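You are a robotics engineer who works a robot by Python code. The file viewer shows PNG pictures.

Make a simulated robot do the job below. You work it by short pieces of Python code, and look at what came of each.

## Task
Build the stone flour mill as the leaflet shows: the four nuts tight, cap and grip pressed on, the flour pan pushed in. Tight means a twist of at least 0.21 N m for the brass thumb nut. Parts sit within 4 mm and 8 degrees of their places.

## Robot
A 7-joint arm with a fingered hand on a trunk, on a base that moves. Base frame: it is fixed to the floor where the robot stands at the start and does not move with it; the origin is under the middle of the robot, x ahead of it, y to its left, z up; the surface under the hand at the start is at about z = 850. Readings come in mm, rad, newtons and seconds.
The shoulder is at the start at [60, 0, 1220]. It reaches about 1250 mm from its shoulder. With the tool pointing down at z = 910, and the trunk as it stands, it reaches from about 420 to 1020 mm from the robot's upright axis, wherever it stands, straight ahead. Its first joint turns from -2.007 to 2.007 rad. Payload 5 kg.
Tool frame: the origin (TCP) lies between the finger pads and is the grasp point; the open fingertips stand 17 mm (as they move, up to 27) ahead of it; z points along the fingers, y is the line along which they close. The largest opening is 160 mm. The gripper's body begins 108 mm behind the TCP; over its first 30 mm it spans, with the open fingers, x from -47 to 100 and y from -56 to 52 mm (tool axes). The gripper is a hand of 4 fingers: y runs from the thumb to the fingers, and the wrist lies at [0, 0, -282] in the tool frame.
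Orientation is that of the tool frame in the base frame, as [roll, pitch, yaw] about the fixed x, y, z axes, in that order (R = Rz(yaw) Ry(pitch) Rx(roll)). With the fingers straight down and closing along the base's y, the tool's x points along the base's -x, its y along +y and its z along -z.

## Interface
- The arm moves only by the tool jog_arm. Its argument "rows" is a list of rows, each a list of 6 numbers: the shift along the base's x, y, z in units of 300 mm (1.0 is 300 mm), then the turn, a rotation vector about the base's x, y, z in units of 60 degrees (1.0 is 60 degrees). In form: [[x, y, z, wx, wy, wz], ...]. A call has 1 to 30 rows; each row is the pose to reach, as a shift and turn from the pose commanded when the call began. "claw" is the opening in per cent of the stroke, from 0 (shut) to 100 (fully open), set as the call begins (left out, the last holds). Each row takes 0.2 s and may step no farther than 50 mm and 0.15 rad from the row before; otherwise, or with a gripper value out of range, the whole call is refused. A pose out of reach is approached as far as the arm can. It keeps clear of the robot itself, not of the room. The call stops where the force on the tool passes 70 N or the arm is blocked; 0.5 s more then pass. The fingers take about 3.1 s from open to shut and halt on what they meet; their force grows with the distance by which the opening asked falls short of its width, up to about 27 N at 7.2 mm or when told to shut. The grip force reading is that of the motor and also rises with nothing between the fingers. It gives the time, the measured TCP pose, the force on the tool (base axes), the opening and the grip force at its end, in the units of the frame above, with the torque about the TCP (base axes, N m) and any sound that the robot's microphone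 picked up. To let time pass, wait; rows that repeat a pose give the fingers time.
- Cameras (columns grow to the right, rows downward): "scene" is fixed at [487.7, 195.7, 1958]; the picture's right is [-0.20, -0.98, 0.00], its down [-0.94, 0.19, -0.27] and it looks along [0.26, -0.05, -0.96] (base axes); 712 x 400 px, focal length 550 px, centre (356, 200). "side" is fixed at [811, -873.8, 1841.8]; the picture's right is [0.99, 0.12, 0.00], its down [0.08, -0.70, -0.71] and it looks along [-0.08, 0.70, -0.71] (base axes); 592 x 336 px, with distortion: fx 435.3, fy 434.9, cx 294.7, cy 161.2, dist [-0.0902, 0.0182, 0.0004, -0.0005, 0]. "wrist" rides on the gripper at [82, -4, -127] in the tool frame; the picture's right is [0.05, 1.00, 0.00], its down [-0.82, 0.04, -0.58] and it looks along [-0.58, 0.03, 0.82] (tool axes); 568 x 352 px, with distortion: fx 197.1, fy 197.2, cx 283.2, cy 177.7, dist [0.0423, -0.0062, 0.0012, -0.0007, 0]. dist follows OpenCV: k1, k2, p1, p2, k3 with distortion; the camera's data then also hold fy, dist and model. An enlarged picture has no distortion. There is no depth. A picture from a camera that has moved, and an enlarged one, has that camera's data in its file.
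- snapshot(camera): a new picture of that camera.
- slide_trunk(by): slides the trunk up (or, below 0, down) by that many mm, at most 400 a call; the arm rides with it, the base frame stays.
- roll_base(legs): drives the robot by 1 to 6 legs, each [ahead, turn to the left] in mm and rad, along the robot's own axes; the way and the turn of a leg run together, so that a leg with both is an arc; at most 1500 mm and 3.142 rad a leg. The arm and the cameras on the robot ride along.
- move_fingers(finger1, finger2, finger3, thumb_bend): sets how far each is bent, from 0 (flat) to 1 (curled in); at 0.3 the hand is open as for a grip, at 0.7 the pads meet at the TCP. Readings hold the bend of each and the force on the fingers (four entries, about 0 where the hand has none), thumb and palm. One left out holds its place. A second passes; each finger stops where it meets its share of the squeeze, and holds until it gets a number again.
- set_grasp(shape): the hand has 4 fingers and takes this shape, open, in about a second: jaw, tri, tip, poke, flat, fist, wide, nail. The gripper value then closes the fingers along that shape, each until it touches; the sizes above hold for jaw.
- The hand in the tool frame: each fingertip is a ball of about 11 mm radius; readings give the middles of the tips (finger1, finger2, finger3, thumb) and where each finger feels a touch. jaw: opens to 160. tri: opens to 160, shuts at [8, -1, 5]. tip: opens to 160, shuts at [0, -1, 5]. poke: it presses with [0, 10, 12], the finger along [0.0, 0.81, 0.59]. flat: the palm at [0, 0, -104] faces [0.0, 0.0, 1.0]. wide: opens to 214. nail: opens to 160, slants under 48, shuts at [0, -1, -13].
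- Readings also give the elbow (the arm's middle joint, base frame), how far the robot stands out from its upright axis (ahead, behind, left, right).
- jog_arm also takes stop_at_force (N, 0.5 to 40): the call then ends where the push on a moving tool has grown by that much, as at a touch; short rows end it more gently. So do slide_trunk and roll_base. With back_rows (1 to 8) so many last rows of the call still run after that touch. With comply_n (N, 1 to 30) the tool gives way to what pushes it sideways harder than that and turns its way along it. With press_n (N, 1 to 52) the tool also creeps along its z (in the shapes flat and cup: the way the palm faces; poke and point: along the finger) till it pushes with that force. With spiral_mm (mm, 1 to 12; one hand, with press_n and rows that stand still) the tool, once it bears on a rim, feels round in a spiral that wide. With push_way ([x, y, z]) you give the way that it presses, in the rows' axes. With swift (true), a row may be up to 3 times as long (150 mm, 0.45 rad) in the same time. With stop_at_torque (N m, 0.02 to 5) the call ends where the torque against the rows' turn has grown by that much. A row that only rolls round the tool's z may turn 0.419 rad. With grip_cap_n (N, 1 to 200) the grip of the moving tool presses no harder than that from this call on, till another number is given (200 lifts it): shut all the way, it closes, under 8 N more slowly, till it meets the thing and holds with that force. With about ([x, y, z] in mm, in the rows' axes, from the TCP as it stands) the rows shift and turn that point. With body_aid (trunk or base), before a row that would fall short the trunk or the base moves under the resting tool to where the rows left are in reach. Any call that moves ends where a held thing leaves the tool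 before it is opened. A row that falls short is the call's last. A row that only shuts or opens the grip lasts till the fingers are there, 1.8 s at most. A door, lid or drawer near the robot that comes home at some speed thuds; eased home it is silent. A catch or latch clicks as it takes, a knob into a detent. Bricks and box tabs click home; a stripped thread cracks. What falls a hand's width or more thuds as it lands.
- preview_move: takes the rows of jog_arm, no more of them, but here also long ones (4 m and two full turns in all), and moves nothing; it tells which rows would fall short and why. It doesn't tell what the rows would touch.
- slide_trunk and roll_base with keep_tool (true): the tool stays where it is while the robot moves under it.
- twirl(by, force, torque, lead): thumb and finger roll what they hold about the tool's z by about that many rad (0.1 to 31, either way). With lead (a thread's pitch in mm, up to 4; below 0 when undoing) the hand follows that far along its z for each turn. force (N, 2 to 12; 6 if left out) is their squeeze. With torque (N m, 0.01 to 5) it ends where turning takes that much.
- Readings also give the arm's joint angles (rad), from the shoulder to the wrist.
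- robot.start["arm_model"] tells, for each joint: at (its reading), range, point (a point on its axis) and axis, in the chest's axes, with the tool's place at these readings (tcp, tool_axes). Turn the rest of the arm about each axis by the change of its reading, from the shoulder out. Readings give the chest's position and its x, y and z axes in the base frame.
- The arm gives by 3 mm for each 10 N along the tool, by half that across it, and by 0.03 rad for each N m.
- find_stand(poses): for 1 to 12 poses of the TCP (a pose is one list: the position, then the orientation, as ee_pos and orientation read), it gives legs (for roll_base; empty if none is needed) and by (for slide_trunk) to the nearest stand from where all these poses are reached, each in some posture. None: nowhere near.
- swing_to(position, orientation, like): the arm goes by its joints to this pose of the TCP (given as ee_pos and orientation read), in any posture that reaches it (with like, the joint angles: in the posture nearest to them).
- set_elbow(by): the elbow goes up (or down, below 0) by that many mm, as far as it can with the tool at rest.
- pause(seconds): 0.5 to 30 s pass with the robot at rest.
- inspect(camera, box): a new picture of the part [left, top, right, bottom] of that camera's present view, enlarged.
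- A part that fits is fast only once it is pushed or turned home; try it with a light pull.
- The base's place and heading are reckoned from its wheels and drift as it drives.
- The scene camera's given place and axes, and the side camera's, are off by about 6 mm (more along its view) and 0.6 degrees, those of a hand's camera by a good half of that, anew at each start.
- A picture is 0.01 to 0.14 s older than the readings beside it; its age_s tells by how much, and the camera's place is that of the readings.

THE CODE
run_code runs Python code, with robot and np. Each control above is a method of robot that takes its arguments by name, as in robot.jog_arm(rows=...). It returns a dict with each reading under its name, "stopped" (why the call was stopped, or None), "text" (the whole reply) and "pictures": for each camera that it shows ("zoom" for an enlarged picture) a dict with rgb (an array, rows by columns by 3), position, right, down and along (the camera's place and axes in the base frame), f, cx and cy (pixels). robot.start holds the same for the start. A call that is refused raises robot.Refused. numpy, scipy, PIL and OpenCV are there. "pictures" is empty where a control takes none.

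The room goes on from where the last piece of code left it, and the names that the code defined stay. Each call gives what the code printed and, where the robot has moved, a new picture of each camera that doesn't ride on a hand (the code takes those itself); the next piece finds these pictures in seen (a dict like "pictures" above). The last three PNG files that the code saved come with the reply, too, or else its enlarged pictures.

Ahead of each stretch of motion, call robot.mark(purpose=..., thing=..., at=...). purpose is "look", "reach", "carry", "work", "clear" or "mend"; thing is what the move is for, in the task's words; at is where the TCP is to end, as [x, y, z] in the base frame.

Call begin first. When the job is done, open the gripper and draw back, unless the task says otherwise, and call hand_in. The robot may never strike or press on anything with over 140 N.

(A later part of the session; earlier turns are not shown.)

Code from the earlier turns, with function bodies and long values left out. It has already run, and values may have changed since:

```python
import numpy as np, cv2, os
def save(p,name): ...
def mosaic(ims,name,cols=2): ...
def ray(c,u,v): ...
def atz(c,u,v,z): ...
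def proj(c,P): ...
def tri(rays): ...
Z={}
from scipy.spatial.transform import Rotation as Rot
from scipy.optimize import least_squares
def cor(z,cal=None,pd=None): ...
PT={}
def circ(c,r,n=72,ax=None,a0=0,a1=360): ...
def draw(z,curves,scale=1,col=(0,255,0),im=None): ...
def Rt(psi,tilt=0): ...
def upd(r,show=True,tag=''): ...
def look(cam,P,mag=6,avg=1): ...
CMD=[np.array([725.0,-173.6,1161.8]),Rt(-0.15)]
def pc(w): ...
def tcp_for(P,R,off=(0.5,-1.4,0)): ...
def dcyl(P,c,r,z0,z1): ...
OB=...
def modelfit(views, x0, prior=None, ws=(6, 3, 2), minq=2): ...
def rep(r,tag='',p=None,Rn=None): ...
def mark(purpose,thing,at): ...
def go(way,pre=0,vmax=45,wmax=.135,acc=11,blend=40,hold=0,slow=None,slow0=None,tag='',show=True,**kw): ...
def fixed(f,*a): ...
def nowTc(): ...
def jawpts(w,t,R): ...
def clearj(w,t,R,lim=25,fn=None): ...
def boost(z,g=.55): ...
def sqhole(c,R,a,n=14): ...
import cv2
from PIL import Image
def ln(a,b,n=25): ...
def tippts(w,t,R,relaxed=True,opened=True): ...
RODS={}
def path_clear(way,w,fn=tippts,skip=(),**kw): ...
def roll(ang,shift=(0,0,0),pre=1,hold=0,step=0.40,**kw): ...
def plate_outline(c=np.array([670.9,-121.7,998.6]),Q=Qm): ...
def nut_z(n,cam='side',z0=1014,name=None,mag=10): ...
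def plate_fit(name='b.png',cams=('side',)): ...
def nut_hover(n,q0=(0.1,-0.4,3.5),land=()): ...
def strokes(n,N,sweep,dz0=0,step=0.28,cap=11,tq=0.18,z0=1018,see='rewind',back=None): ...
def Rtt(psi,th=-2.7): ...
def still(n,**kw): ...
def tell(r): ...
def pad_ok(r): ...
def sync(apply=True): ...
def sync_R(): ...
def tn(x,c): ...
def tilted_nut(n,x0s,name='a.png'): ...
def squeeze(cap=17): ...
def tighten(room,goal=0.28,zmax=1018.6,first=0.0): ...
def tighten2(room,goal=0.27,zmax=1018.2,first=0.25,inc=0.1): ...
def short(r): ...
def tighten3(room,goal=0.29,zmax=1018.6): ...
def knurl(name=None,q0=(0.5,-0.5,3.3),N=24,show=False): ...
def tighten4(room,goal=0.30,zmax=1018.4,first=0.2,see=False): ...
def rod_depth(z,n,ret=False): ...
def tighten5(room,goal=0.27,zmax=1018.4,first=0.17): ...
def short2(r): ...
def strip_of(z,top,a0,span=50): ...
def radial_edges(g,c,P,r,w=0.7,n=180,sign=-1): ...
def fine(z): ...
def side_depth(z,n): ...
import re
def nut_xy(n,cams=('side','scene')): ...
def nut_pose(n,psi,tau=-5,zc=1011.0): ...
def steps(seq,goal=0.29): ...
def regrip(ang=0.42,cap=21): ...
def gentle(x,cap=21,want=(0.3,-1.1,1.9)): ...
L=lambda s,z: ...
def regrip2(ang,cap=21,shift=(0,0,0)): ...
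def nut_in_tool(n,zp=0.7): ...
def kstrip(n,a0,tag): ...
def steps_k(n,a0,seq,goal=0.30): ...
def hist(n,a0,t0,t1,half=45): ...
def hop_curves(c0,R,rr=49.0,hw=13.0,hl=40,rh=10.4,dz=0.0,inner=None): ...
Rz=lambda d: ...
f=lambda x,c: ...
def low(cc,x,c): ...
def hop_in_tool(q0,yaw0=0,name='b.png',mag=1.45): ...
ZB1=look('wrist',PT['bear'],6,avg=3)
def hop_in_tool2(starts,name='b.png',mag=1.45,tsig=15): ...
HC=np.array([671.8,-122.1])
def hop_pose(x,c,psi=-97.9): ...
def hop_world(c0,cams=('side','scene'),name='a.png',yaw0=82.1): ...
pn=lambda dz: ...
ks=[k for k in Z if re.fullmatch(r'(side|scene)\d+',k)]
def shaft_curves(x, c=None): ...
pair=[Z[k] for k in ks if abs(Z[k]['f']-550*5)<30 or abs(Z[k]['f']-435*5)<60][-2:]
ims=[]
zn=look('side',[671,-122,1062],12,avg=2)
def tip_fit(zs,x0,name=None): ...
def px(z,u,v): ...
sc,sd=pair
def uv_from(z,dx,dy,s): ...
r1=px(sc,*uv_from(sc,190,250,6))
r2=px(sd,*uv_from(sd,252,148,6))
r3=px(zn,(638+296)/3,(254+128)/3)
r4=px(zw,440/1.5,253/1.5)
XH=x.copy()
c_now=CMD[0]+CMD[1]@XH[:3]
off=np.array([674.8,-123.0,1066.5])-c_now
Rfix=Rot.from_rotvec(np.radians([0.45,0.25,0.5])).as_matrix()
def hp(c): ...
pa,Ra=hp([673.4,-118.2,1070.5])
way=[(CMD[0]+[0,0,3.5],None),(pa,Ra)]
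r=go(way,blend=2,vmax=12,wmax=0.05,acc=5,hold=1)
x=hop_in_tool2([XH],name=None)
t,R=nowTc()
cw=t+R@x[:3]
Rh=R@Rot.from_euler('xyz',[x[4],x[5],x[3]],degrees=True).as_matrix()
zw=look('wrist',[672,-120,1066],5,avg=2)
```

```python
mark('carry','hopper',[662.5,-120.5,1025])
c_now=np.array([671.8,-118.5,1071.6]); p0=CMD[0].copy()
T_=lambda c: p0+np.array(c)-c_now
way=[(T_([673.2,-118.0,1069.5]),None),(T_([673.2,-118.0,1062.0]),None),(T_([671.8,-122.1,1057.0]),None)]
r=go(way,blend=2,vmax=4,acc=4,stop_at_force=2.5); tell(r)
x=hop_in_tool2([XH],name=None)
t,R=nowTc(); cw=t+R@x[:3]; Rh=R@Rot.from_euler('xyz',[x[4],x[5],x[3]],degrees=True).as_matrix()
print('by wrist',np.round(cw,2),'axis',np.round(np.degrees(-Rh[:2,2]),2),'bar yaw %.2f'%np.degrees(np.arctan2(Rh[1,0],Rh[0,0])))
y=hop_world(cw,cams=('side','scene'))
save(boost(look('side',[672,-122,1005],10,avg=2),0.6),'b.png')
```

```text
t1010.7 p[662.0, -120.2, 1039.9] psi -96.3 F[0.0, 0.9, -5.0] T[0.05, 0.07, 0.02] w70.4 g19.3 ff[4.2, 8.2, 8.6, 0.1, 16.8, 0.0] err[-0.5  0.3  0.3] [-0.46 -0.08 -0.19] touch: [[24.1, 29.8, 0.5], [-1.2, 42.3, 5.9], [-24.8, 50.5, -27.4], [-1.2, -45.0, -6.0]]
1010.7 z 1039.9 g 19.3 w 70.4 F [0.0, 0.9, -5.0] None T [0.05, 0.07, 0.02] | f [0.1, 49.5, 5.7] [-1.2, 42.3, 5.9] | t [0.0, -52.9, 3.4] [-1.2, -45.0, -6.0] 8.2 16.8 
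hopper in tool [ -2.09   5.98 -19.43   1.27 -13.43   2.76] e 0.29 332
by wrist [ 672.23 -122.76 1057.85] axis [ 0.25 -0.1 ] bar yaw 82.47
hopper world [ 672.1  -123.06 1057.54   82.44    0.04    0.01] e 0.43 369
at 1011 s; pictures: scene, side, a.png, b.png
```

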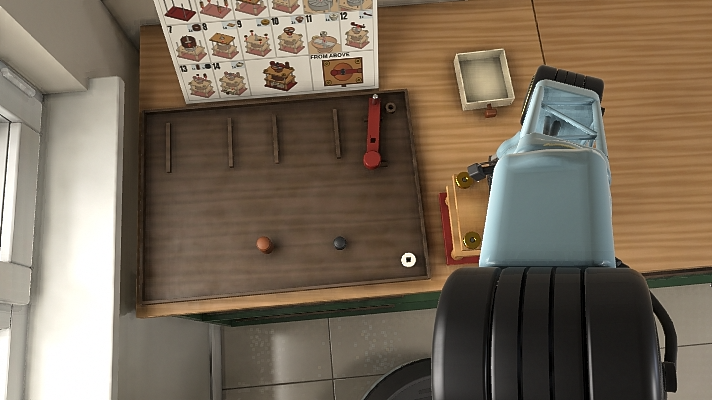

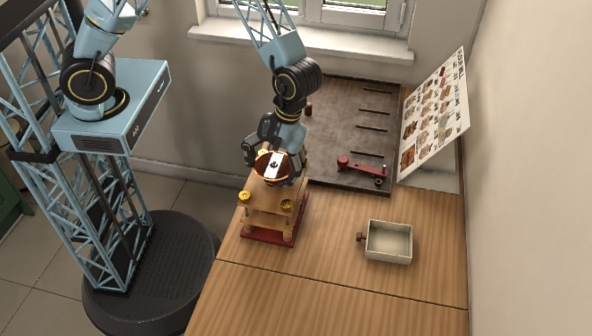

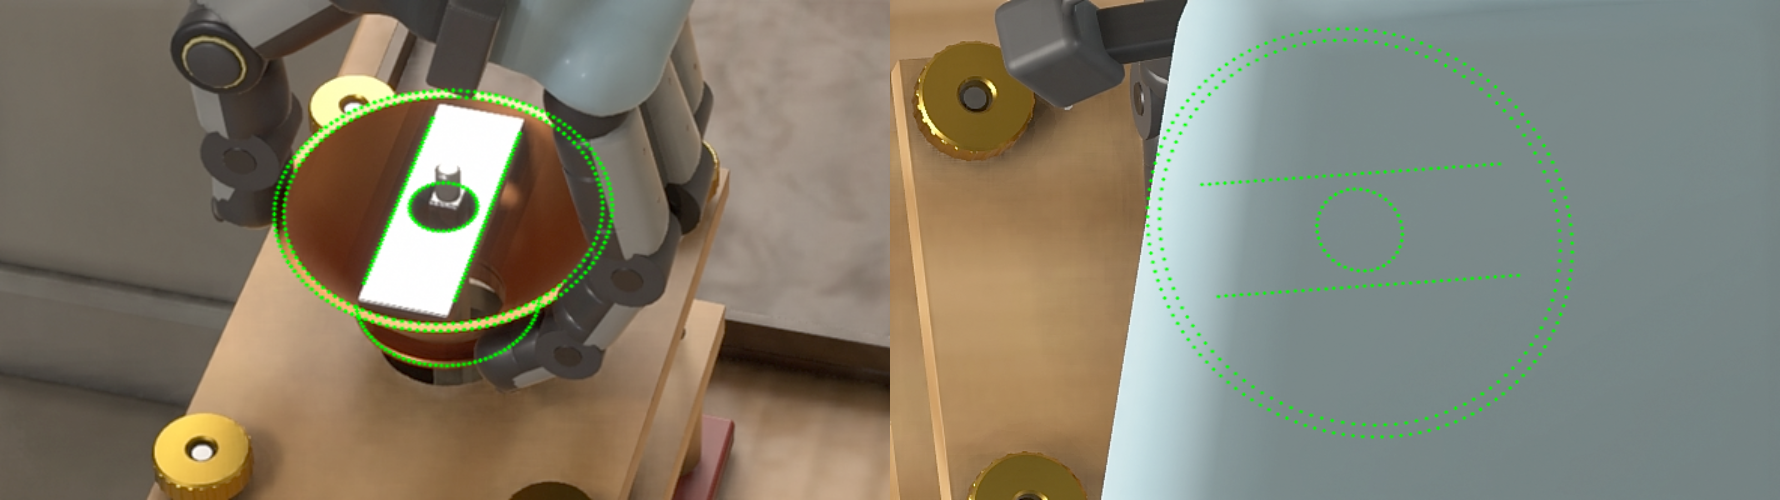

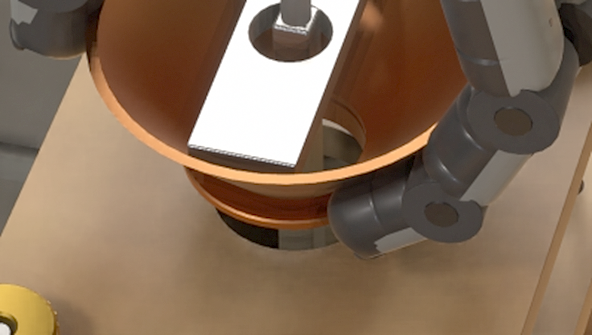

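```python
def wrist_offset(names='ABCD',name='a.png'):
    t,R=nowTc(); out=[]; ims=[]
    for n in names:
        P=np.r_[RODS[n][:2],1013.35]; z=look('wrist',P,6,avg=2)
        if z is None: continue
        zb=boost(z,0.7); f=lambda x,c:[circ(np.r_[x[:2],1013.35],14.3,n=90),circ(np.r_[x[:2],1013.35],5.15,n=40)]
        try: x,e,k=modelfit([(zb,f)],P[:2],None,ws=(8,5,3,2))
        except Exception as ex: continue
        print(n,np.round(x-P[:2],2),'e %.2f'%e,k); ims.append(draw(zb,f(x,None)))
        if k>70 and e<0.6: out.append((P,np.r_[x,1013.35],cor(z)['position']))
    if name and ims: mosaic(ims,name)
    return out
o=wrist_offset()
def solve_off(o):
    # camera (and tool) really lie at reading + d
    def res(d): 
        r=[]
        for P,Q,C in o:
            u=(Q-C)/np.linalg.norm(Q-C); v=P-(C+d); r+=list(v-u*(u@v))
        return np.r_[np.array(r)/0.3,d/0.8]
    return least_squares(res,np.zeros(3)).x
d=solve_off(o); print('d',np.round(d,2),'hopper',np.round(cw+d,2))
```

```text
A [-0.11  0.59] e 0.28 113
B [ 0.06 -0.29] e 0.80 44
C [ 0.55 -0.04] e 0.44 34
D [-0.29 -0.32] e 0.18 27
d [ 0.07 -0.52 -0.04] hopper [ 672.3  -123.28 1057.81]
at 1011 s; pictures: a.png
```

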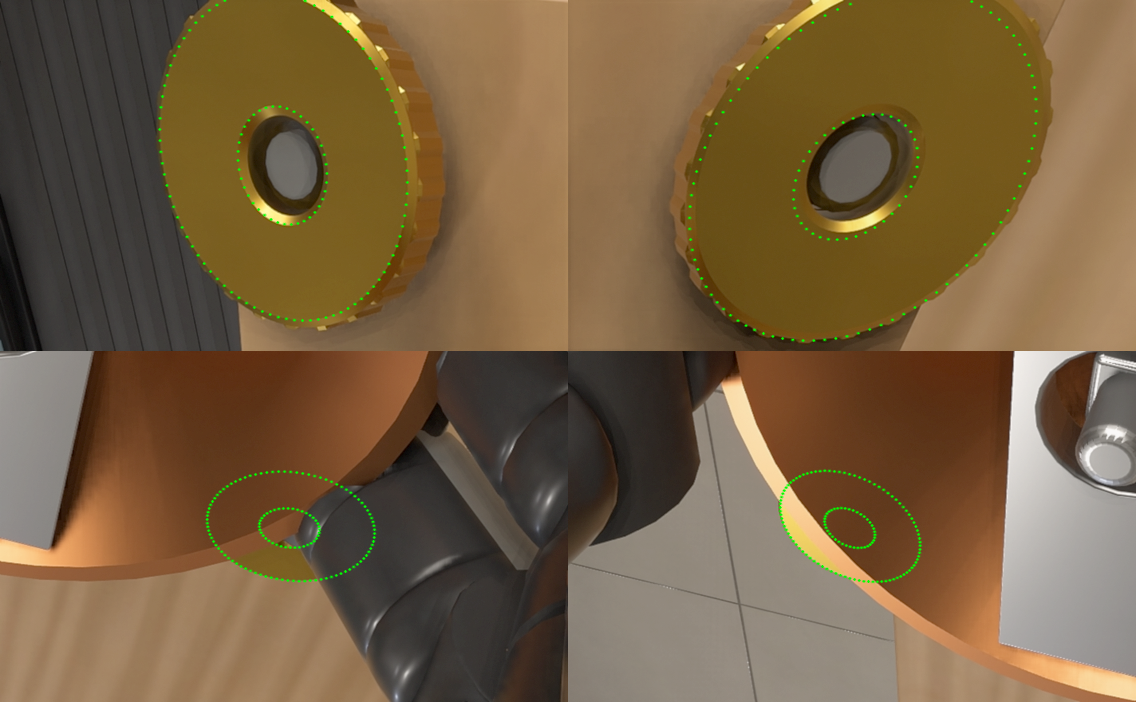

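```python
p0=CMD[0].copy()
r=go([(p0+[-0.35,1.05,-2.5],None),(p0+[-0.35,1.05,-12.5],None)],blend=1,vmax=2.5,acc=3,stop_at_force=3); tell(r)
if r['stopped']: sync()
x=hop_in_tool2([XH],name=None)
t,R=nowTc(); cw=t+R@x[:3]; Rh=R@Rot.from_euler('xyz',[x[4],x[5],x[3]],degrees=True).as_matrix()
print('by wrist',np.round(cw,2),'axis',np.round(np.degrees(-Rh[:2,2]),2),'bar yaw %.2f'%np.degrees(np.arctan2(Rh[1,0],Rh[0,0])))
y=hop_world(cw,cams=('side',),name=None)
save(boost(look('side',[680,-122,1005],9,avg=2),0.6),'b.png')
```

```text
t1012.5 p[663.0, -119.0, 1028.6] psi -96.2 F[0.1, -0.4, -5.2] T[-0.02, 0.04, 0.02] w67.0 g19.9 ff[2.2, 6.3, 6.7, 0.0, 13.8, 0.0] err[0.9 0.5 1.5] [-0.46 -0.08 -0.13] touch: [[24.5, 32.2, -2.2], [-1.0, 41.7, 2.9], [-25.0, 33.8, 1.3], [-0.9, -45.7, -6.3]]
1012.5 z 1028.6 g 19.9 w 67.0 F [0.1, -0.4, -5.2] None T [-0.02, 0.04, 0.02] | f [1.1, 47.6, 6.6] [-1.0, 41.7, 2.9] | t [-0.2, -50.1, 4.3] [-0.9, -45.7, -6.3] 6.3 13.8 
hopper in tool [ -2.1    6.36 -19.21   1.37 -13.26   2.12] e 0.30 320
by wrist [ 672.63 -121.89 1044.65] axis [0.42 0.47] bar yaw 82.44
hopper world [ 670.77 -116.09 1037.71   82.26    0.39   -0.32] e 0.42 354
at 1013 s; pictures: scene, side, b.png
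```

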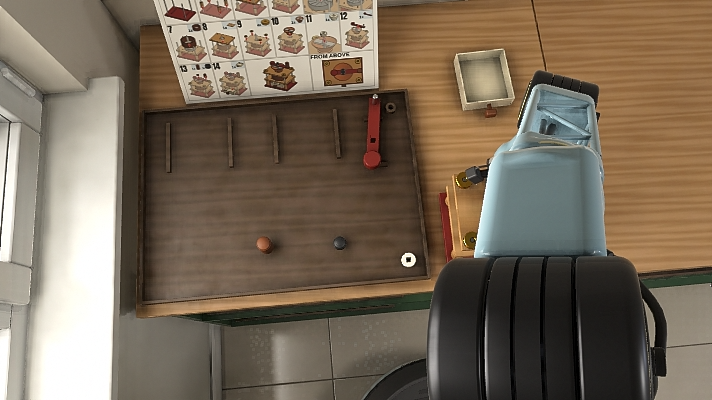

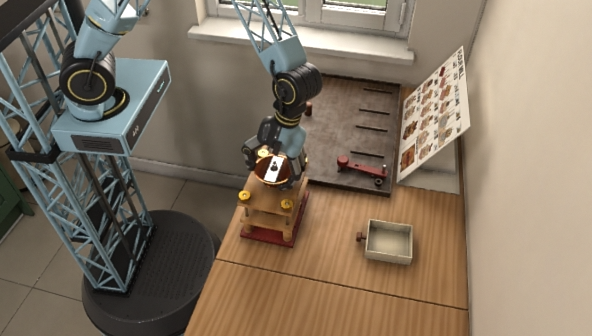

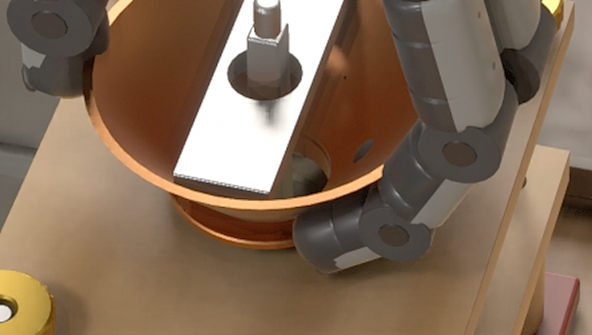

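```python
def bear_curves(c0,R,rf=14.0,a=10.6):
    return [circ(c0,rf,n=90,ax=R[:,2])]+sqhole(c0,R,a,n=18)
vs=[boost(ZB1,0.9),boost(look('scene',PT['bear'],14,avg=2),0.9),boost(look('side',PT['bear'],14,avg=2),0.9)]
ims=[]
for z in vs[:3]:
    f=lambda x,c: bear_curves([x[0],x[1],874.0],Rz(x[2]),x[3],x[4])
    best=None
    for y0 in (-15,-7,0,8):
        try: x,e,k=modelfit([(z,f)],[635.1,61.9,y0,13.6,11],None,ws=(8,5,3,2))
        except Exception: continue
        if best is None or k/(0.2+e)>best[0]: best=(k/(0.2+e),x,e,k)
    _,x,e,k=best; print(z['cam'],np.round(x,2),'e %.2f'%e,k); ims.append(cv2.resize(draw(z,f(x,None)),(640,380)))
zw=look('wrist',[672,-121,1059],6,avg=3); ims.append(cv2.resize(boost(zw,0.8)['rgb'],(640,380)))
mosaic(ims,'a.png')
```

```text
wrist [635.27  60.81  -6.88  14.09   9.96] e 0.26 119
scene [635.12  61.61  -6.66  13.97  10.75] e 0.46 141
side [634.72  61.17  -7.55  12.6   12.38] e 0.37 58
at 1013 s; pictures: a.png
```

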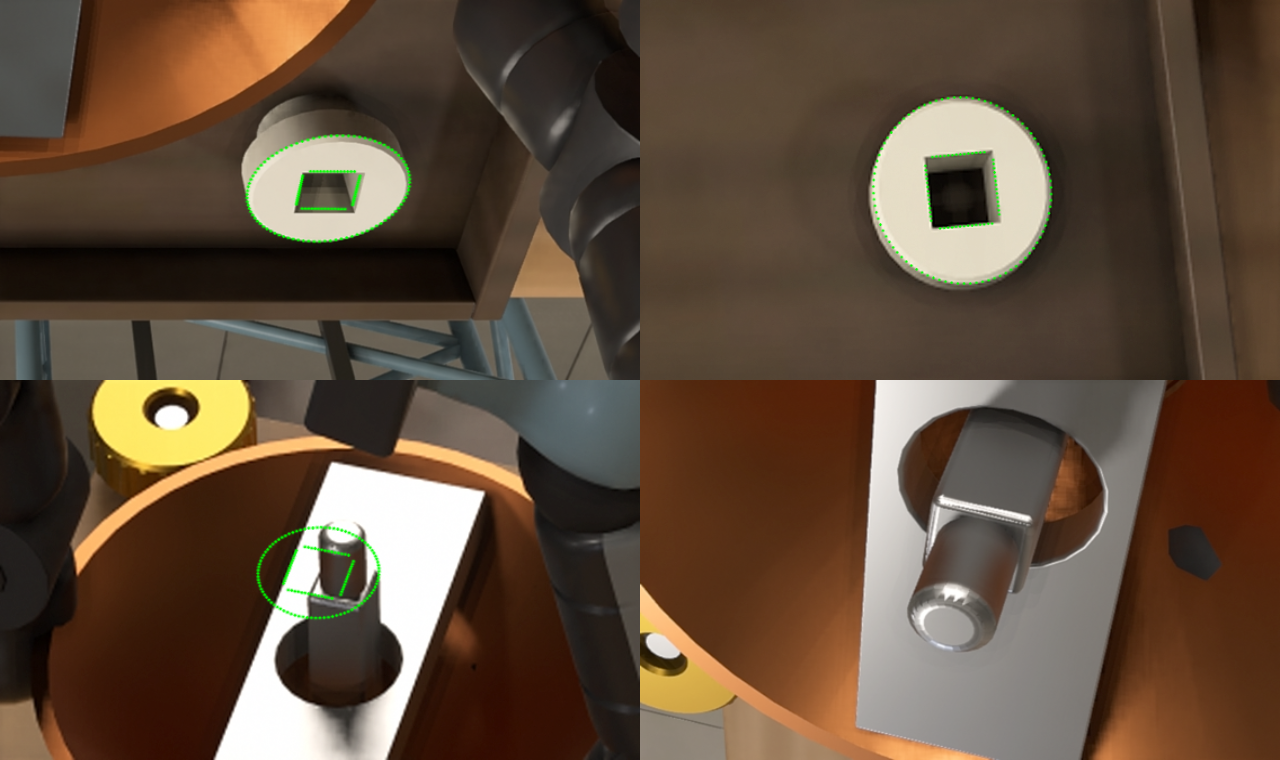

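```python
def shaft_fit(zs,x0,name='b.png',zt=1059.1):
    def f(x,c):
        Rq=Rz(x[2]); c0=np.array([x[0],x[1],zt]); v=c['position']-c0; o=[]
        for i in range(4):
            n=Rq@Rz(90*i)[:,0]; tdir=Rq@Rz(90*i)[:,1]
            if n@v>0.15*np.linalg.norm(v[:2]) : o.append(ln(c0+n*x[3]-tdir*3.8-[0,0,0.5],c0+n*x[3]+tdir*3.8-[0,0,0.5],24))
        K=[c0+Rq@np.array([a,b,0])*4.85 for a,b in((1,1),(1,-1),(-1,-1),(-1,1))]
        s=[np.cross(v,k-c0)[2] for k in K]
        for k in (K[int(np.argmax(s))],K[int(np.argmin(s))]): o.append(ln(k-[0,0,2],k-[0,0,9],14))
        o.append(circ(c0+[0,0,10.5],x[4],n=36))
        return o
    x,e,k=modelfit([(z,f) for z in zs],[*x0,5.0,2.6],lambda y:np.r_[(y[3]-5)/0.3],ws=(8,5,3,2)); print('shaft',np.round(x,2),'e %.2f'%e,k)
    if name: mosaic([cv2.resize(draw(z,f(x,cor(z)),scale=2),(900,540)) for z in zs],name)
    return x
c=cor(zw); s_=640/568.
A_=atz(c,(938-640)/s_,(499-380)/(380/352),1059.1); B_=atz(c,(1032-640)/s_,(519-380)/(380/352),1059.1); print(np.round(A_,2),np.round(B_,2),'edge yaw %.1f'%np.degrees(np.arctan2(*(B_-A_)[1::-1])))
Lq=atz(c,(927-640)/s_,(555-380)/(380/352),1059.1); Rq_=atz(c,(1018-640)/s_,(588-380)/(380/352),1059.1); print(np.degrees(np.arctan2(*(A_-Lq)[1::-1]))-90,np.degrees(np.arctan2(*(B_-Rq_)[1::-1]))-90)
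tp=atz(c,(950-640)/s_,(629-380)/(380/352),1069.6); print('tip',tp)
xs=shaft_fit([boost(zw,0.8)],[tp[0],tp[1],-12])
for psi in (-6.7,-96.7,-186.7,83.3):
    print(psi,{k:v for k,v in clearj(40,np.array([635.1,61.5,877.]),Rt(psi),fn=tippts,lim=20).items() if k!='bear'})
```

```text
[ 670.3 -112.3 1059.1] [ 678.97 -113.46 1059.1 ] edge yaw -7.6
-11.484150710207189 -9.160292392024388
tip [ 673.69 -118.65 1069.6 ]
Traceback (most recent call last):
  File "code297", line 20, in <module>
    xs=shaft_fit([boost(zw,0.8)],[tp[0],tp[1],-12])
  File "code297", line 13, in shaft_fit
    x,e,k=modelfit([(z,f) for z in zs],[*x0,5.0,2.6],lambda y:np.r_[(y[3]-5)/0.3],ws=(8,5,3,2)); print('shaft',np.round(x,2),'e %.2f'%e,k)
          ~~~~~~~~^^^^^^^^^^^^^^^^^^^^^^^^^^^^^^^^^^^^^^^^^^^^^^^^^^^^^^^^^^^^^^^^^^^^^^^^^^^^^
  File "code24", line 27, in modelfit
    s=least_squares(res,x,loss='cauchy',f_scale=.8); x=s.x
  File "code24", line 24, in res
    r=[((proj(c,np.vstack(f(y,c)))-e)*N).sum(1)[ok] for (z,f),c,(e,N,ok) in zip(views,cs,data)]
         ~~~~~~~~~~~~~~~~~~~~~~~~~^~
ValueError: operands could not be broadcast together with shapes (112,2) (88,2)
at 1013 s; pictures: none, as the robot has not moved
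```

```python
def shaft_fit(zs,x0,name='b.png',zt=1059.1):
    def mk(z):
        cc=cor(z); R0=Rz(x0[2]); c00=np.array([x0[0],x0[1],zt]); v=cc['position']-c00
        vis=[i for i in range(4) if (R0@Rz(90*i)[:,0])@v>0.3*np.linalg.norm(v[:2])]
        sg=((1,1),(1,-1),(-1,-1),(-1,1)); s=[np.cross(v,R0@np.array([a,b,0.]))[2] for a,b in sg]; sil=[sg[int(np.argmax(s))],sg[int(np.argmin(s))]]
        def f(x,c):
            Rq=Rz(x[2]); c0=np.array([x[0],x[1],zt]); o=[]
            for i in vis:
                n=Rq@Rz(90*i)[:,0]; td=Rq@Rz(90*i)[:,1]; o.append(ln(c0+n*x[3]-td*3.8-[0,0,0.5],c0+n*x[3]+td*3.8-[0,0,0.5],30))
            for a,b in sil:
                k=c0+Rq@np.array([a,b,0])*4.85; o.append(ln(k-[0,0,2],k-[0,0,9],14))
            o.append(circ(c0+[0,0,10.5],x[4],n=36))
            return o
        return f
    vs=[(z,mk(z)) for z in zs]
    x,e,k=modelfit(vs,[*x0,5.0,2.6],lambda y:np.r_[(y[3]-5)/0.3],ws=(8,5,3,2)); print('shaft',np.round(x,2),'e %.2f'%e,k)
    if name: mosaic([cv2.resize(draw(z,f(x,None),scale=2),(900,540)) for z,f in vs],name)
    return x
xs=shaft_fit([boost(zw,0.8)],[tp[0]+0.5,tp[1]+0.5,-9])
for psi in (-6.7,-96.7,-186.7,83.3):
    print(psi,{k:v for k,v in clearj(40,np.array([635.1,61.5,877.]),Rt(psi),fn=tippts,lim=20).items() if k!='bear'})
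```

```text
shaft [ 673.59 -118.25   -8.83    5.49    2.28] e 0.24 90
-6.7 {'rodA': (19.9, 0), 'rimF': (-7.1, 12), 'rimR': (-12.2, 0), 'cap': (2.9, 3), 'mill': (6.8, 0)}
-96.7 {'rimF': (-11.5, 0), 'rimR': (-9.0, 13), 'mill': (16.3, 6), 'nutA': (10.9, 6)}
-186.7 {'rodA': (11.0, 12), 'rimR': (-8.9, 1), 'mill': (-51.0, 2)}
83.3 {'rodA': (-10.5, 5), 'rimF': (-8.3, 1), 'rimR': (19.6, 0), 'mill': (-3.6, 5), 'nutA': (-18.5, 5)}
at 1013 s; pictures: b.png
```

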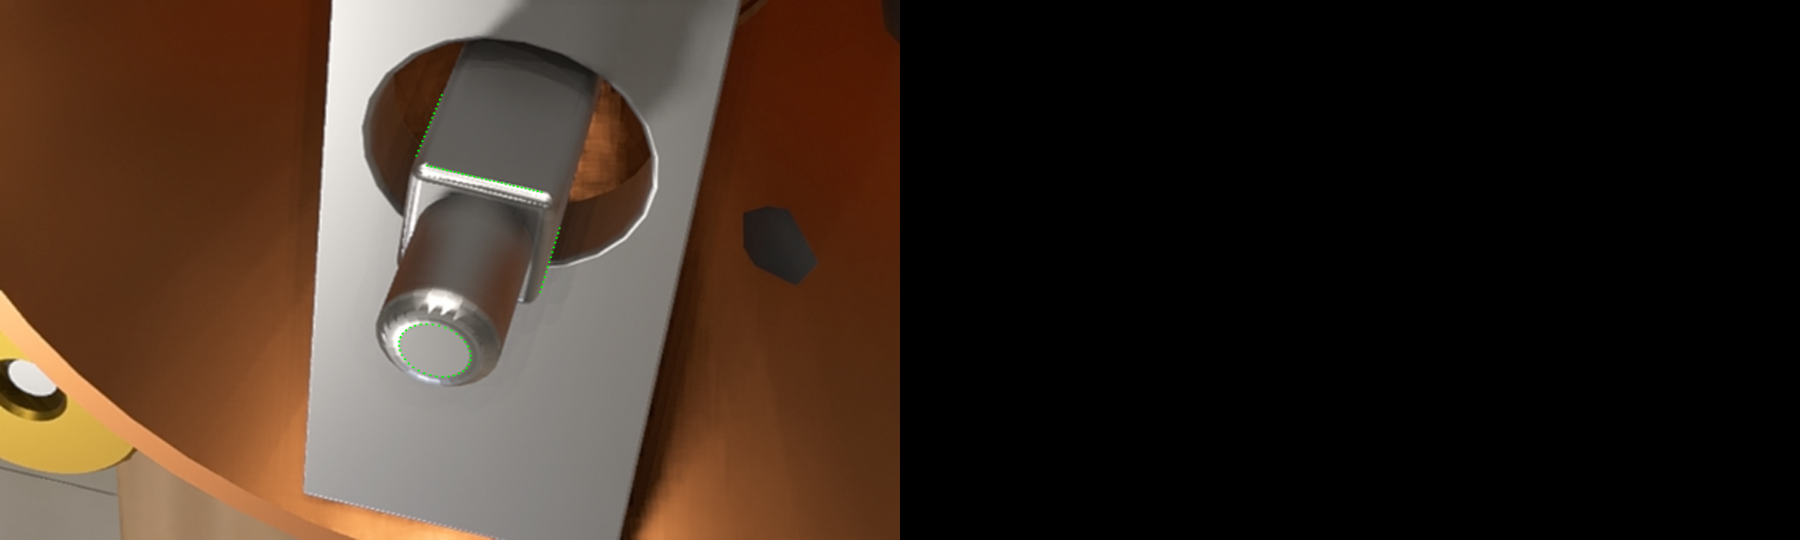

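```python
zc_=look('scene',[622,50,871],8,avg=3); zb=boost(zc_,0.55)
Bc=np.array([635.15,61.5]); Rt_=Rz(-6.6)
def rimc(x,c=None):
    o=[]
    for d in (x[0],x[1]): o.append(ln(np.r_[Bc,871.5]+Rt_@[-d,-15,0],np.r_[Bc,871.5]+Rt_@[-d,50,0],40))
    for d in (x[2],x[3]): o.append(ln(np.r_[Bc,871.5]+Rt_@[-15,-d,0],np.r_[Bc,871.5]+Rt_@[45,-d,0],40))
    return o
x,e,k=modelfit([(zb,rimc)],[34,40,33,39],None,ws=(8,4,2)); print(np.round(x,2),e,k)
Image.fromarray(draw(zb,rimc(x),scale=1.6)).save('a.png')
OB['hopper']=fixed(dcyl,HC,52,1005,1043)
for psi in range(-240,121,10):
    o={k:v for k,v in clearj(35,np.array([635.15,61.5,877.]),Rt(psi),fn=tippts,lim=12).items() if k not in('bear',) and not k.startswith('rod')}
    print(psi,o)
```

```text
[34.14 39.51 33.99 39.48] 0.24470887164286798 146
-240 {'rimF': (-1.5, 1), 'rimR': (2.9, 1), 'mill': (2.8, 5)}
-230 {'rimF': (1.7, 1), 'rimR': (-0.8, 1), 'mill': (6.7, 12)}
-220 {'rimF': (5.9, 1), 'rimR': (-3.5, 1), 'mill': (-5.8, 12)}
-210 {'rimF': (10.6, 1), 'rimR': (-5.6, 1), 'mill': (-17.5, 12)}
-200 {'rimR': (-7.0, 1), 'mill': (-29.6, 12)}
-190 {'rimR': (-7.6, 1), 'mill': (-46.5, 2)}
-180 {'rimR': (-7.5, 1), 'mill': (-48.1, 2)}
-170 {'rimR': (-6.7, 1), 'mill': (-38.3, 2)}
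-160 {'rimF': (7.4, 0), 'rimR': (-5.0, 1), 'mill': (-51.0, 3)}
-150 {'rimF': (2.7, 0), 'rimR': (-2.8, 1), 'mill': (-45.7, 3)}
-140 {'rimF': (-1.3, 0), 'rimR': (-6.6, 12), 'mill': (-34.9, 3)}
-130 {'rimF': (-4.4, 0), 'rimR': (-6.1, 12), 'mill': (-20.9, 3)}
-120 {'rimF': (-6.7, 0), 'rimR': (7.0, 12), 'mill': (-4.1, 3)}
-110 {'rimF': (-8.4, 0), 'rimR': (1.1, 13)}
-100 {'rimF': (-9.1, 0), 'rimR': (-11.6, 13), 'nutA': (11.3, 6)}
-90 {'rimF': (-9.0, 0), 'rimR': (2.3, 13), 'nutA': (11.1, 6)}
-80 {'rimF': (-7.9, 0), 'rimR': (10.8, 0)}
-70 {'rimF': (-6.0, 0), 'rimR': (5.8, 0)}
-60 {'rimF': (-3.5, 0), 'rimR': (1.2, 0)}
-50 {'rimF': (-0.1, 0), 'rimR': (-2.8, 0), 'cap': (8.9, 2), 'mill': (11.2, 4)}
-40 {'rimF': (4.1, 0), 'rimR': (-5.8, 0), 'cap': (2.0, 2), 'mill': (11.8, 4)}
-30 {'rimF': (8.9, 0), 'rimR': (-8.3, 0), 'cap': (6.7, 2)}
-20 {'rimR': (-10.0, 0), 'cap': (5.1, 3), 'mill': (8.9, 0)}
-10 {'rimF': (-1.5, 12), 'rimR': (-10.7, 0), 'cap': (2.0, 3), 'mill': (7.2, 0)}
0 {'rimF': (-11.0, 12), 'rimR': (-10.6, 0), 'cap': (11.0, 13), 'mill': (7.7, 0)}
10 {'rimF': (4.1, 12), 'rimR': (-9.5, 0), 'mill': (10.1, 0)}
20 {'rimF': (2.9, 13), 'rimR': (-7.6, 0)}
30 {'rimF': (-9.8, 13), 'rimR': (-4.9, 0), 'mill': (11.2, 4)}
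40 {'rimF': (-3.3, 13), 'rimR': (-1.6, 0), 'mill': (11.5, 4)}
50 {'rimF': (-2.3, 1), 'rimR': (2.6, 0)}
60 {'rimF': (-4.2, 1), 'rimR': (7.3, 0), 'mill': (6.6, 5), 'nutA': (5.2, 5)}
70 {'rimF': (-5.6, 1), 'mill': (-2.7, 5), 'nutA': (-9.8, 5)}
80 {'rimF': (-6.3, 1), 'mill': (-3.6, 5), 'nutA': (-18.5, 5)}
90 {'rimF': (-6.2, 1), 'mill': (-3.6, 5), 'nutA': (-17.3, 5)}
100 {'rimF': (-5.2, 1), 'mill': (-3.6, 5), 'nutA': (-3.3, 5)}
110 {'rimF': (-3.7, 1), 'rimR': (7.5, 1), 'mill': (-2.3, 5), 'nutA': (11.9, 5)}
120 {'rimF': (-1.5, 1), 'rimR': (2.9, 1), 'mill': (2.8, 5)}
at 1013 s; pictures: a.png
```

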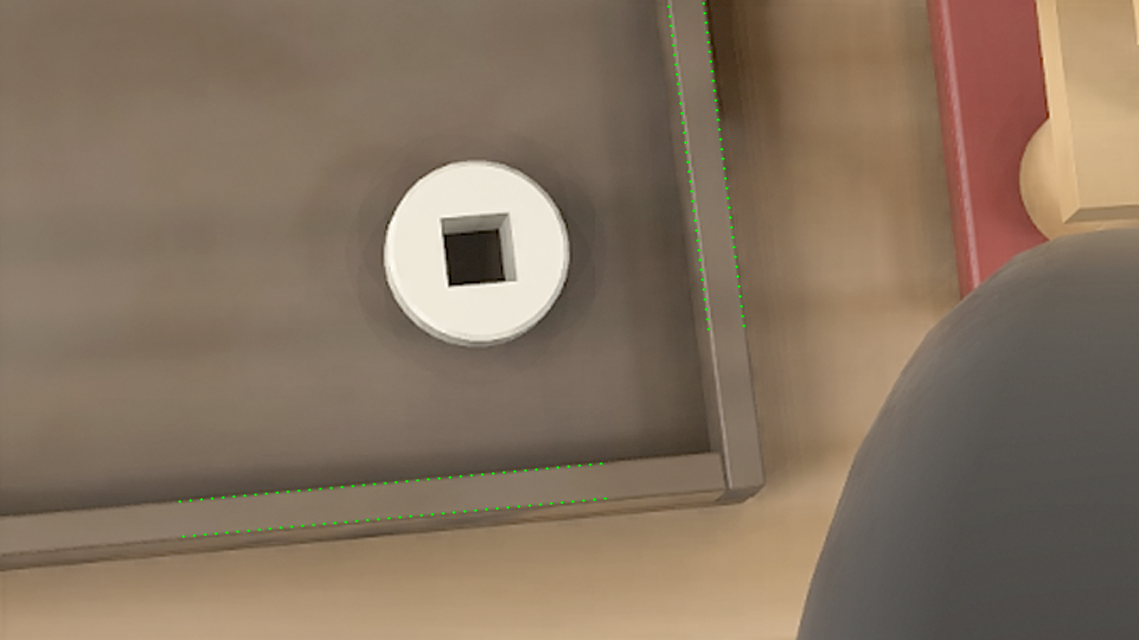

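```python
mark('clear','hopper',[664,-120,1095])
p0,R0=CMD[0].copy(),CMD[1].copy(); th=p0+R0@np.array([0,-50,4.3])
Rv_=Rot.from_matrix(Rt(-96.3)@R0.T).as_rotvec(); print(np.degrees(Rv_))
rows=[]
for s,dz in ((0.06,0),(0.15,0),(0.28,0),(0.43,0),(0.58,0),(0.73,0.5),(0.87,1.5),(0.96,4),(1,12),(1,26),(1,42),(1,53),(1,58)):
    Q=Rot.from_rotvec(Rv_*s).as_matrix(); p=th+Q@(p0-th)+[0,0,dz]+np.array([5.0,-0.6,0])*s
    rows.append([float(a) for a in np.r_[(p-p0)/300,Rv_*s/(np.pi/3)]])
print(np.round(p,1))
r=robot.jog_arm(rows=rows,claw=pc(138)); upd(r,False); rep(r)
if r['stopped']: sync(); sync_R()
else: CMD[0]=p; CMD[1]=Q@R0
x=hop_in_tool2([np.r_[CMD[1].T@(np.array([671.8,-122.1,1042])-CMD[0]),-1.5,0,0]],name='b.png',mag=1.8,tsig=2)
t,R=nowTc(); cw=t+R@x[:3]; Rh=R@Rot.from_euler('xyz',[x[4],x[5],x[3]],degrees=True).as_matrix()
print('by wrist',np.round(cw,2),'axis',np.round(np.degrees(-Rh[:2,2]),2),'bar yaw %.2f'%np.degrees(np.arctan2(Rh[1,0],Rh[0,0])))
save(boost(look('side',[672,-122,1015],8,avg=2),0.6),'a.png')
```

```text
[  0.46 -13.92  -0.54]
[ 667.5 -120.5 1097.1]
 t1015.6 p[668.5, -120.2, 1098.5] psi -96.9 F[-0.9, -0.3, 0.7] T[-0.06, -0.02, 0.03] w137.7 g0.0 ff[0.0, 0.0, 0.0, 0.0, 0.0, 0.0] 
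hopper in tool [-0.99  4.65 58.06 -6.2   0.17  0.38] e 0.22 375
by wrist [ 671.06 -122.27 1040.03] axis [-0.07  0.09] bar yaw 89.33
at 1016 s; pictures: scene, side, b.png, a.png
```

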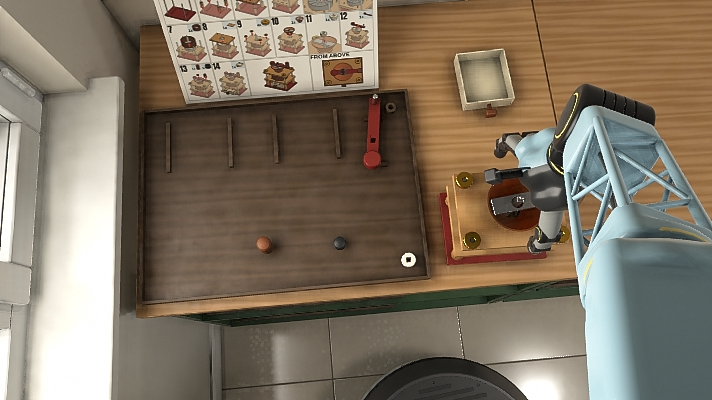

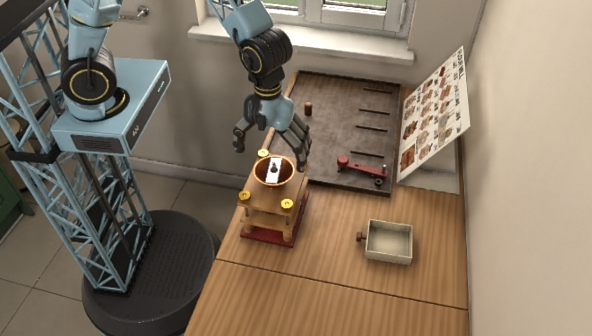

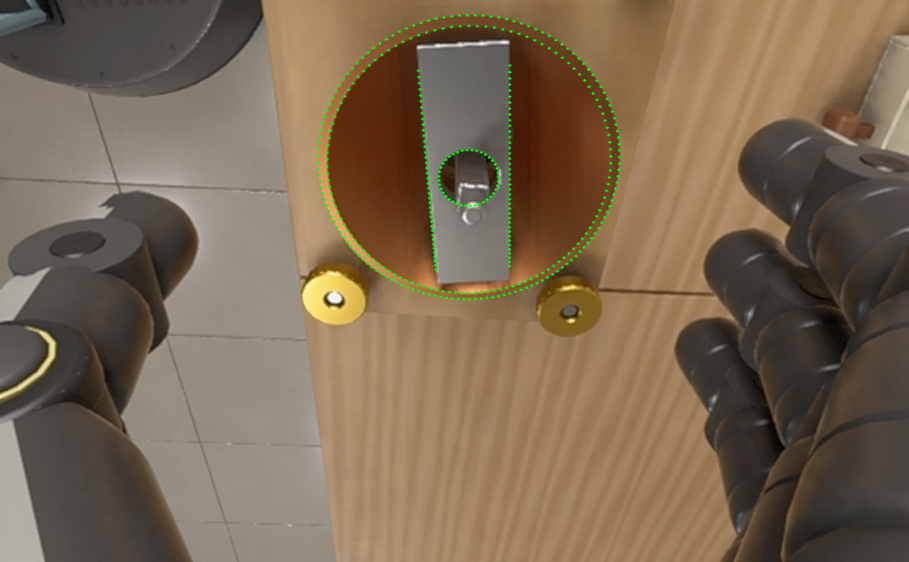

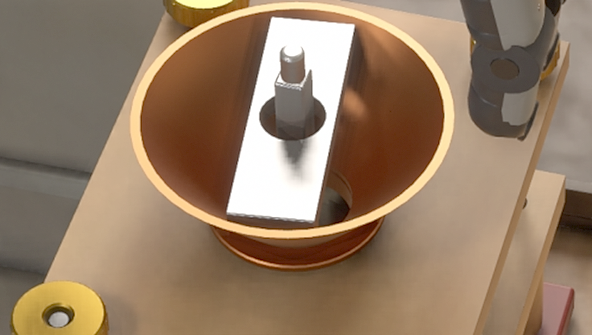

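```python
mark('mend','hopper (turn its bar back along the long side)',[672.3,-122.2,1047.5])
q=x[:3].copy()
Rn=Rt(-93.5); pc_=CMD[0]+CMD[1]@q; pn=pc_-Rn@np.array([0,-1.2,7.2]); print(np.round(pn,1))
r=go([(np.r_[pn[:2],pn[2]+22],Rn),(pn,None)],blend=12,slow=(8,7),claw=pc(112),grip_cap_n=4); tell(r)
x=hop_in_tool2([[0,-1.2,7.2,-2.8,0,0]],name=None,tsig=2)
r=still(7,claw=0,grip_cap_n=4); tell(r); print(r['fingertips'],r['finger forces'])
x=hop_in_tool2([x],name='b.png',tsig=4)
t,R=nowTc(); cw=t+R@x[:3]; Rh=R@Rot.from_euler('xyz',[x[4],x[5],x[3]],degrees=True).as_matrix(); by=np.degrees(np.arctan2(Rh[1,0],Rh[0,0]))
print('by wrist',np.round(cw,2),'axis',np.round(np.degrees(-Rh[:2,2]),2),'bar yaw %.2f'%by)
```

```text
[ 673.2 -122.1 1046.3]
 t1017.1 p[672.0, -122.2, 1047.3] psi -93.8 F[0.1, 0.0, -0.3] T[0.01, 0.02, 0.01] w112.6 g0.1 ff[0.1, 0.0, 0.0, 0.0, 0.0, 0.0] err[-1.2 -0.1  1. ] [-0.57  0.   -0.27] 
1017.1 z 1047.3 g 0.1 w 112.6 F [0.1, 0.0, -0.3] None T [0.01, 0.02, 0.01] | f [0.1, 65.5, 5.9] None | t [0.9, -68.4, 3.9] None 0.0 0.0 
hopper in tool [-0.3  -0.23  6.15 -3.58  0.04  0.46] e 0.23 351
1019.2 z 1047.0 g 4.2 w 90.9 F [-0.3, 0.0, 2.3] [0.46, 0.1, 0.3] T [0.03, 0.11, -0.02] | f [-0.2, 59.6, 6.7] [1.0, 51.1, 6.7] | t [0.7, -62.2, 3.8] [-0.6, -51.7, 6.8] 2.2 4.7 
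[[30.5, 51.1, 6.3], [-0.2, 59.6, 6.7], [-30.4, 51.1, 6.7], [0.7, -62.2, 3.8]] [1.5, 2.2, 1.5, 0.0, 4.7, 0.0]
hopper in tool [-1.21 -0.21  6.35 -3.32  0.    0.43] e 0.24 335
by wrist [ 671.53 -123.11 1040.28] axis [0.13 0.  ] bar yaw 89.44
at 1019 s; pictures: scene, side, b.png
```

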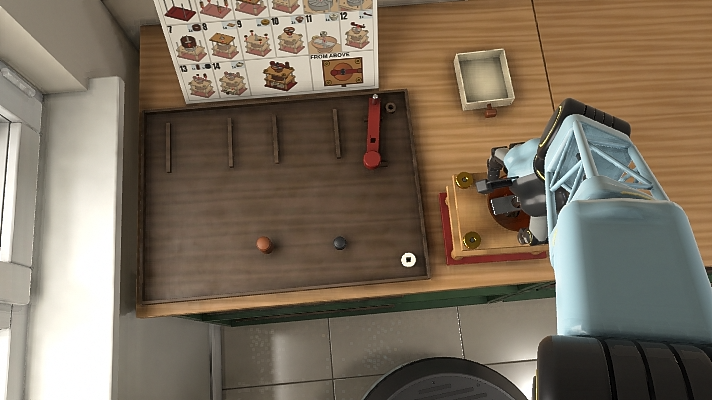

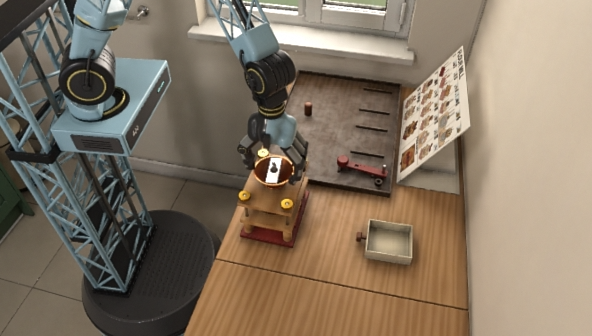

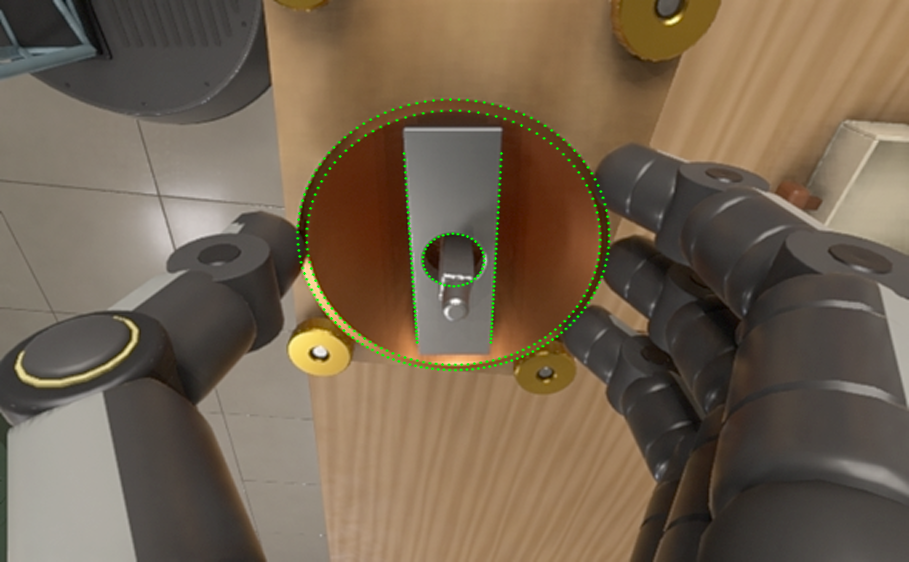

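```python
mark('work','hopper (turn its bar along the long side)',CMD[0])
r,a=roll(-np.radians(7.5),shift=(0,0,-1.0),pre=0,step=0.05,hold=1); tell(r)
x=hop_in_tool2([x],name=None,tsig=4)
t,R=nowTc(); cw=t+R@x[:3]; Rh=R@Rot.from_euler('xyz',[x[4],x[5],x[3]],degrees=True).as_matrix(); by=np.degrees(np.arctan2(Rh[1,0],Rh[0,0]))
print('by wrist',np.round(cw,2),'axis',np.round(np.degrees(-Rh[:2,2]),2),'bar yaw %.2f'%by)
RBr=Rt(-51.6); pBr=tcp_for([635.15,61.5,877.0],RBr,off=(0.3,-1.2,0))
p0=CMD[0].copy()
way=[(p0+[0,0,62],None),(np.array([645,10,1112.]),Rt(-70)),(np.r_[pBr[:2],1040],RBr),(np.r_[pBr[:2],940],None)]
kw=dict(blend=[30,50,40],slow0=(8,8))
path_clear(way,112,fn=jawpts,**kw)
print(clearj(160,np.r_[pBr[:2],940],RBr,fn=tippts,lim=30))
```

```text
t1020.1 p[672.4, -120.0, 1046.4] psi -101.3 F[2.2, 1.0, 2.2] T[0.0, 0.09, 0.08] w90.9 g4.2 ff[2.8, 2.3, 1.7, 0.0, 4.6, 0.0] touch: [[24.9, 42.8, 7.3], [1.2, 51.9, 6.7], [-26.1, 44.4, 6.9], [-0.8, -51.6, 5.5]]
   turned -0.13 q [-0.436, 0.464, -0.791, 2.168, 0.508, 0.696, -0.504]
1020.1 z 1046.4 g 4.2 w 90.9 F [2.2, 1.0, 2.2] None T [0.0, 0.09, 0.08] | f [0.1, 59.9, 6.7] [1.2, 51.9, 6.7] | t [0.7, -62.2, 3.8] [-0.8, -51.6, 5.5] 2.3 4.6 
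hopper in tool [-1.17 -0.2   5.73 -4.12  0.14  0.25] e 0.27 339
by wrist [ 672.01 -122.62 1039.91] axis [-0.14  0.22] bar yaw 82.74
14 {'hopper': (3.5, 0, [673.0, -122.0, 1053.0])}
{}
at 1020 s; pictures: scene, side, 2263_zoom.png, 2264_zoom.png
```

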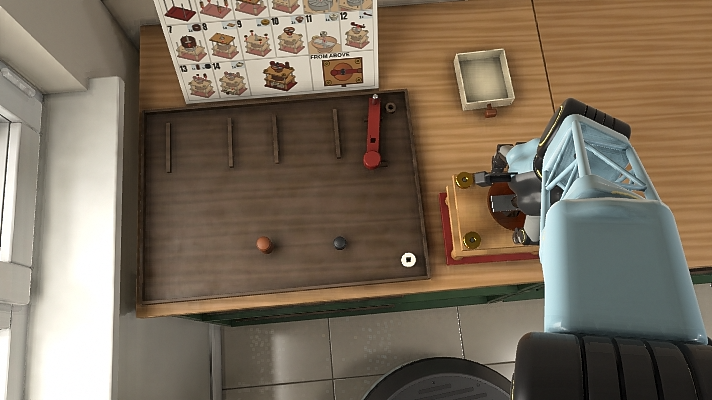

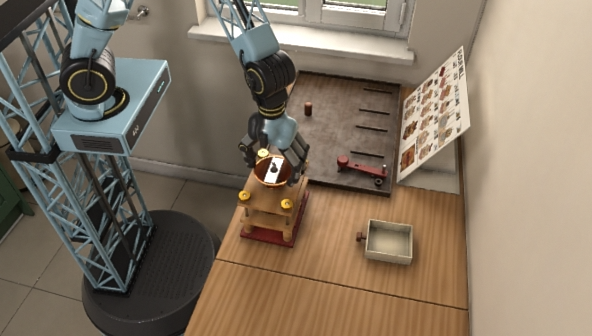

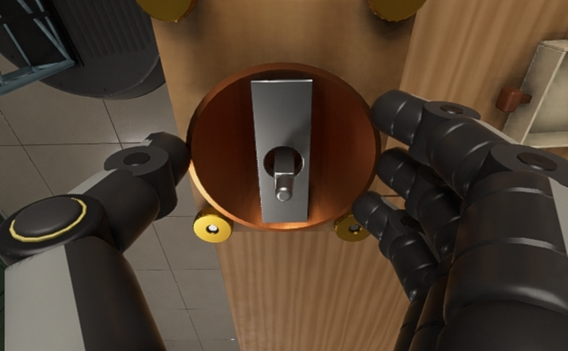

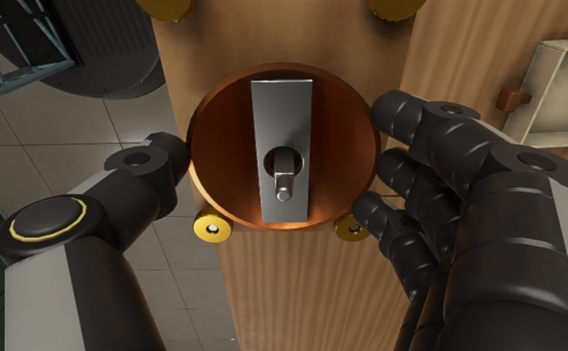

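```python
mark('clear','hopper',p0+[0,0,58])
r=go((p0+[0,0,58],None),pre=2,slow0=(8,8),claw=pc(150),grip_cap_n=10)
r=robot.set_grasp(shape='tip'); upd(r,False)
mark('reach','bearing',pBr)
way=[(np.array([650,-10,1108.]),Rt(-72)),(np.r_[pBr[:2]+[1,1],1030],RBr),(np.r_[pBr[:2],897],None)]
kw=dict(blend=[50,45],slow=(15,9))
path_clear(way,100,fn=tippts,**kw); path_clear(way,36,fn=tippts,**kw)
r=go(way,claw=pc(34),grip_cap_n=10,hold=1,**kw); tell(r)
def bear_in_tool(q0,yaw0,name='b.png',mag=4,zs=0.8,tsig=0.3):
    t,R=nowTc(); z=boost(look('wrist',t+R@np.array(q0,float),mag,avg=2),0.9)
    def f(x,c):
        Rb=R@Rot.from_euler('xyz',[x[4],x[5],x[3]],degrees=True).as_matrix(); c0=t+R@x[:3]
        return [circ(c0,13.97,n=90,ax=Rb[:,2])]+sqhole(c0,Rb,10.78,n=20)
    res=[]
    for dx in (-1.5,0,1.5):
        for dy in (-1.5,0,1.5):
            try: x,e,k=modelfit([(z,f)],[q0[0]+dx,q0[1]+dy,q0[2],yaw0,0,0],lambda y:np.r_[(y[2]-q0[2])/zs,y[4:]/tsig],ws=(10,6,3,2)); res.append((k/(0.2+e),x,e,k))
            except Exception: pass
    res.sort(key=lambda a:-a[0]); _,x,e,k=res[0]
    Rb=R@Rot.from_euler('xyz',[x[4],x[5],x[3]],degrees=True).as_matrix()
    print('bearing in tool',np.round(x,2),'e %.2f'%e,k,'world',np.round(t+R@x[:3],2),'yaw %.2f'%((np.degrees(np.arctan2(Rb[1,0],Rb[0,0]))+45)%90-45))
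    if name: Image.fromarray(draw(z,f(x,None),scale=1.5)).save(name)
    return x
t,R=nowTc(); q=R.T@(np.array([635.15,61.5,874.2])-t)
xb=bear_in_tool(q,45)
```

```text
t1023.6 p[671.2, -122.3, 1102.4] psi -101.4 F[0.4, 0.3, 0.2] T[0.01, 0.0, 0.0] w151.2 g0.0 ff[0.1, 0.0, 0.0, 0.0, 0.1, 0.0] err[-2.  -0.2 -0.9] [-0.52 -0.28 -0.45] 
14 {'rimF': (9.4, 0, [636.0, 62.0, 897.0]), 'rimR': (9.4, 0, [636.0, 62.0, 897.0]), 'mill': (18.2, 4, [636.0, 62.0, 897.0]), 'nutA': (14.1, 4, [636.0, 62.0, 897.0]), 'rodA': (26.0, 4, [636.0, 62.0, 897.0]), 'cap': (20.3, 12, [636.0, 62.0, 897.0])}
14 {'shaft': (23.5, 1, [672.0, -114.0, 1104.0]), 'rimF': (11.7, 0, [636.0, 62.0, 897.0]), 'rimR': (10.7, 0, [636.0, 62.0, 897.0]), 'bear': (10.7, 1, [636.0, 62.0, 897.0]), 'mill': (18.2, 4, [636.0, 62.0, 897.0]), 'nutA': (14.1, 4, [636.0, 62.0, 897.0]), 'rodA': (26.0, 4, [636.0, 62.0, 897.0]), 'cap': (20.3, 12, [636.0, 62.0, 897.0])}
 t1028.0 p[637.0, 62.1, 898.3] psi -52.1 F[-1.2, 0.6, -0.6] T[-0.03, 0.03, -0.02] w33.3 g0.1 ff[0.1, 0.1, 0.1, 0.1, 0.0, 0.0] err[0.7 0.1 1.3] [-0.37 -0.26 -0.52] 
1028.0 z 898.3 g 0.1 w 33.3 F [-1.2, 0.6, -0.6] None T [-0.03, 0.03, -0.02] | f [-0.8, 26.6, 6.3] None | t [0.2, -29.9, 4.1] None 0.1 0.0 
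bearing in tool [ 2.53 -1.04 21.73 44.62  2.91  2.9 ] e 0.22 129 world [633.85  62.38 875.65] yaw -6.73
at 1028 s; pictures: scene, side, b.png
```

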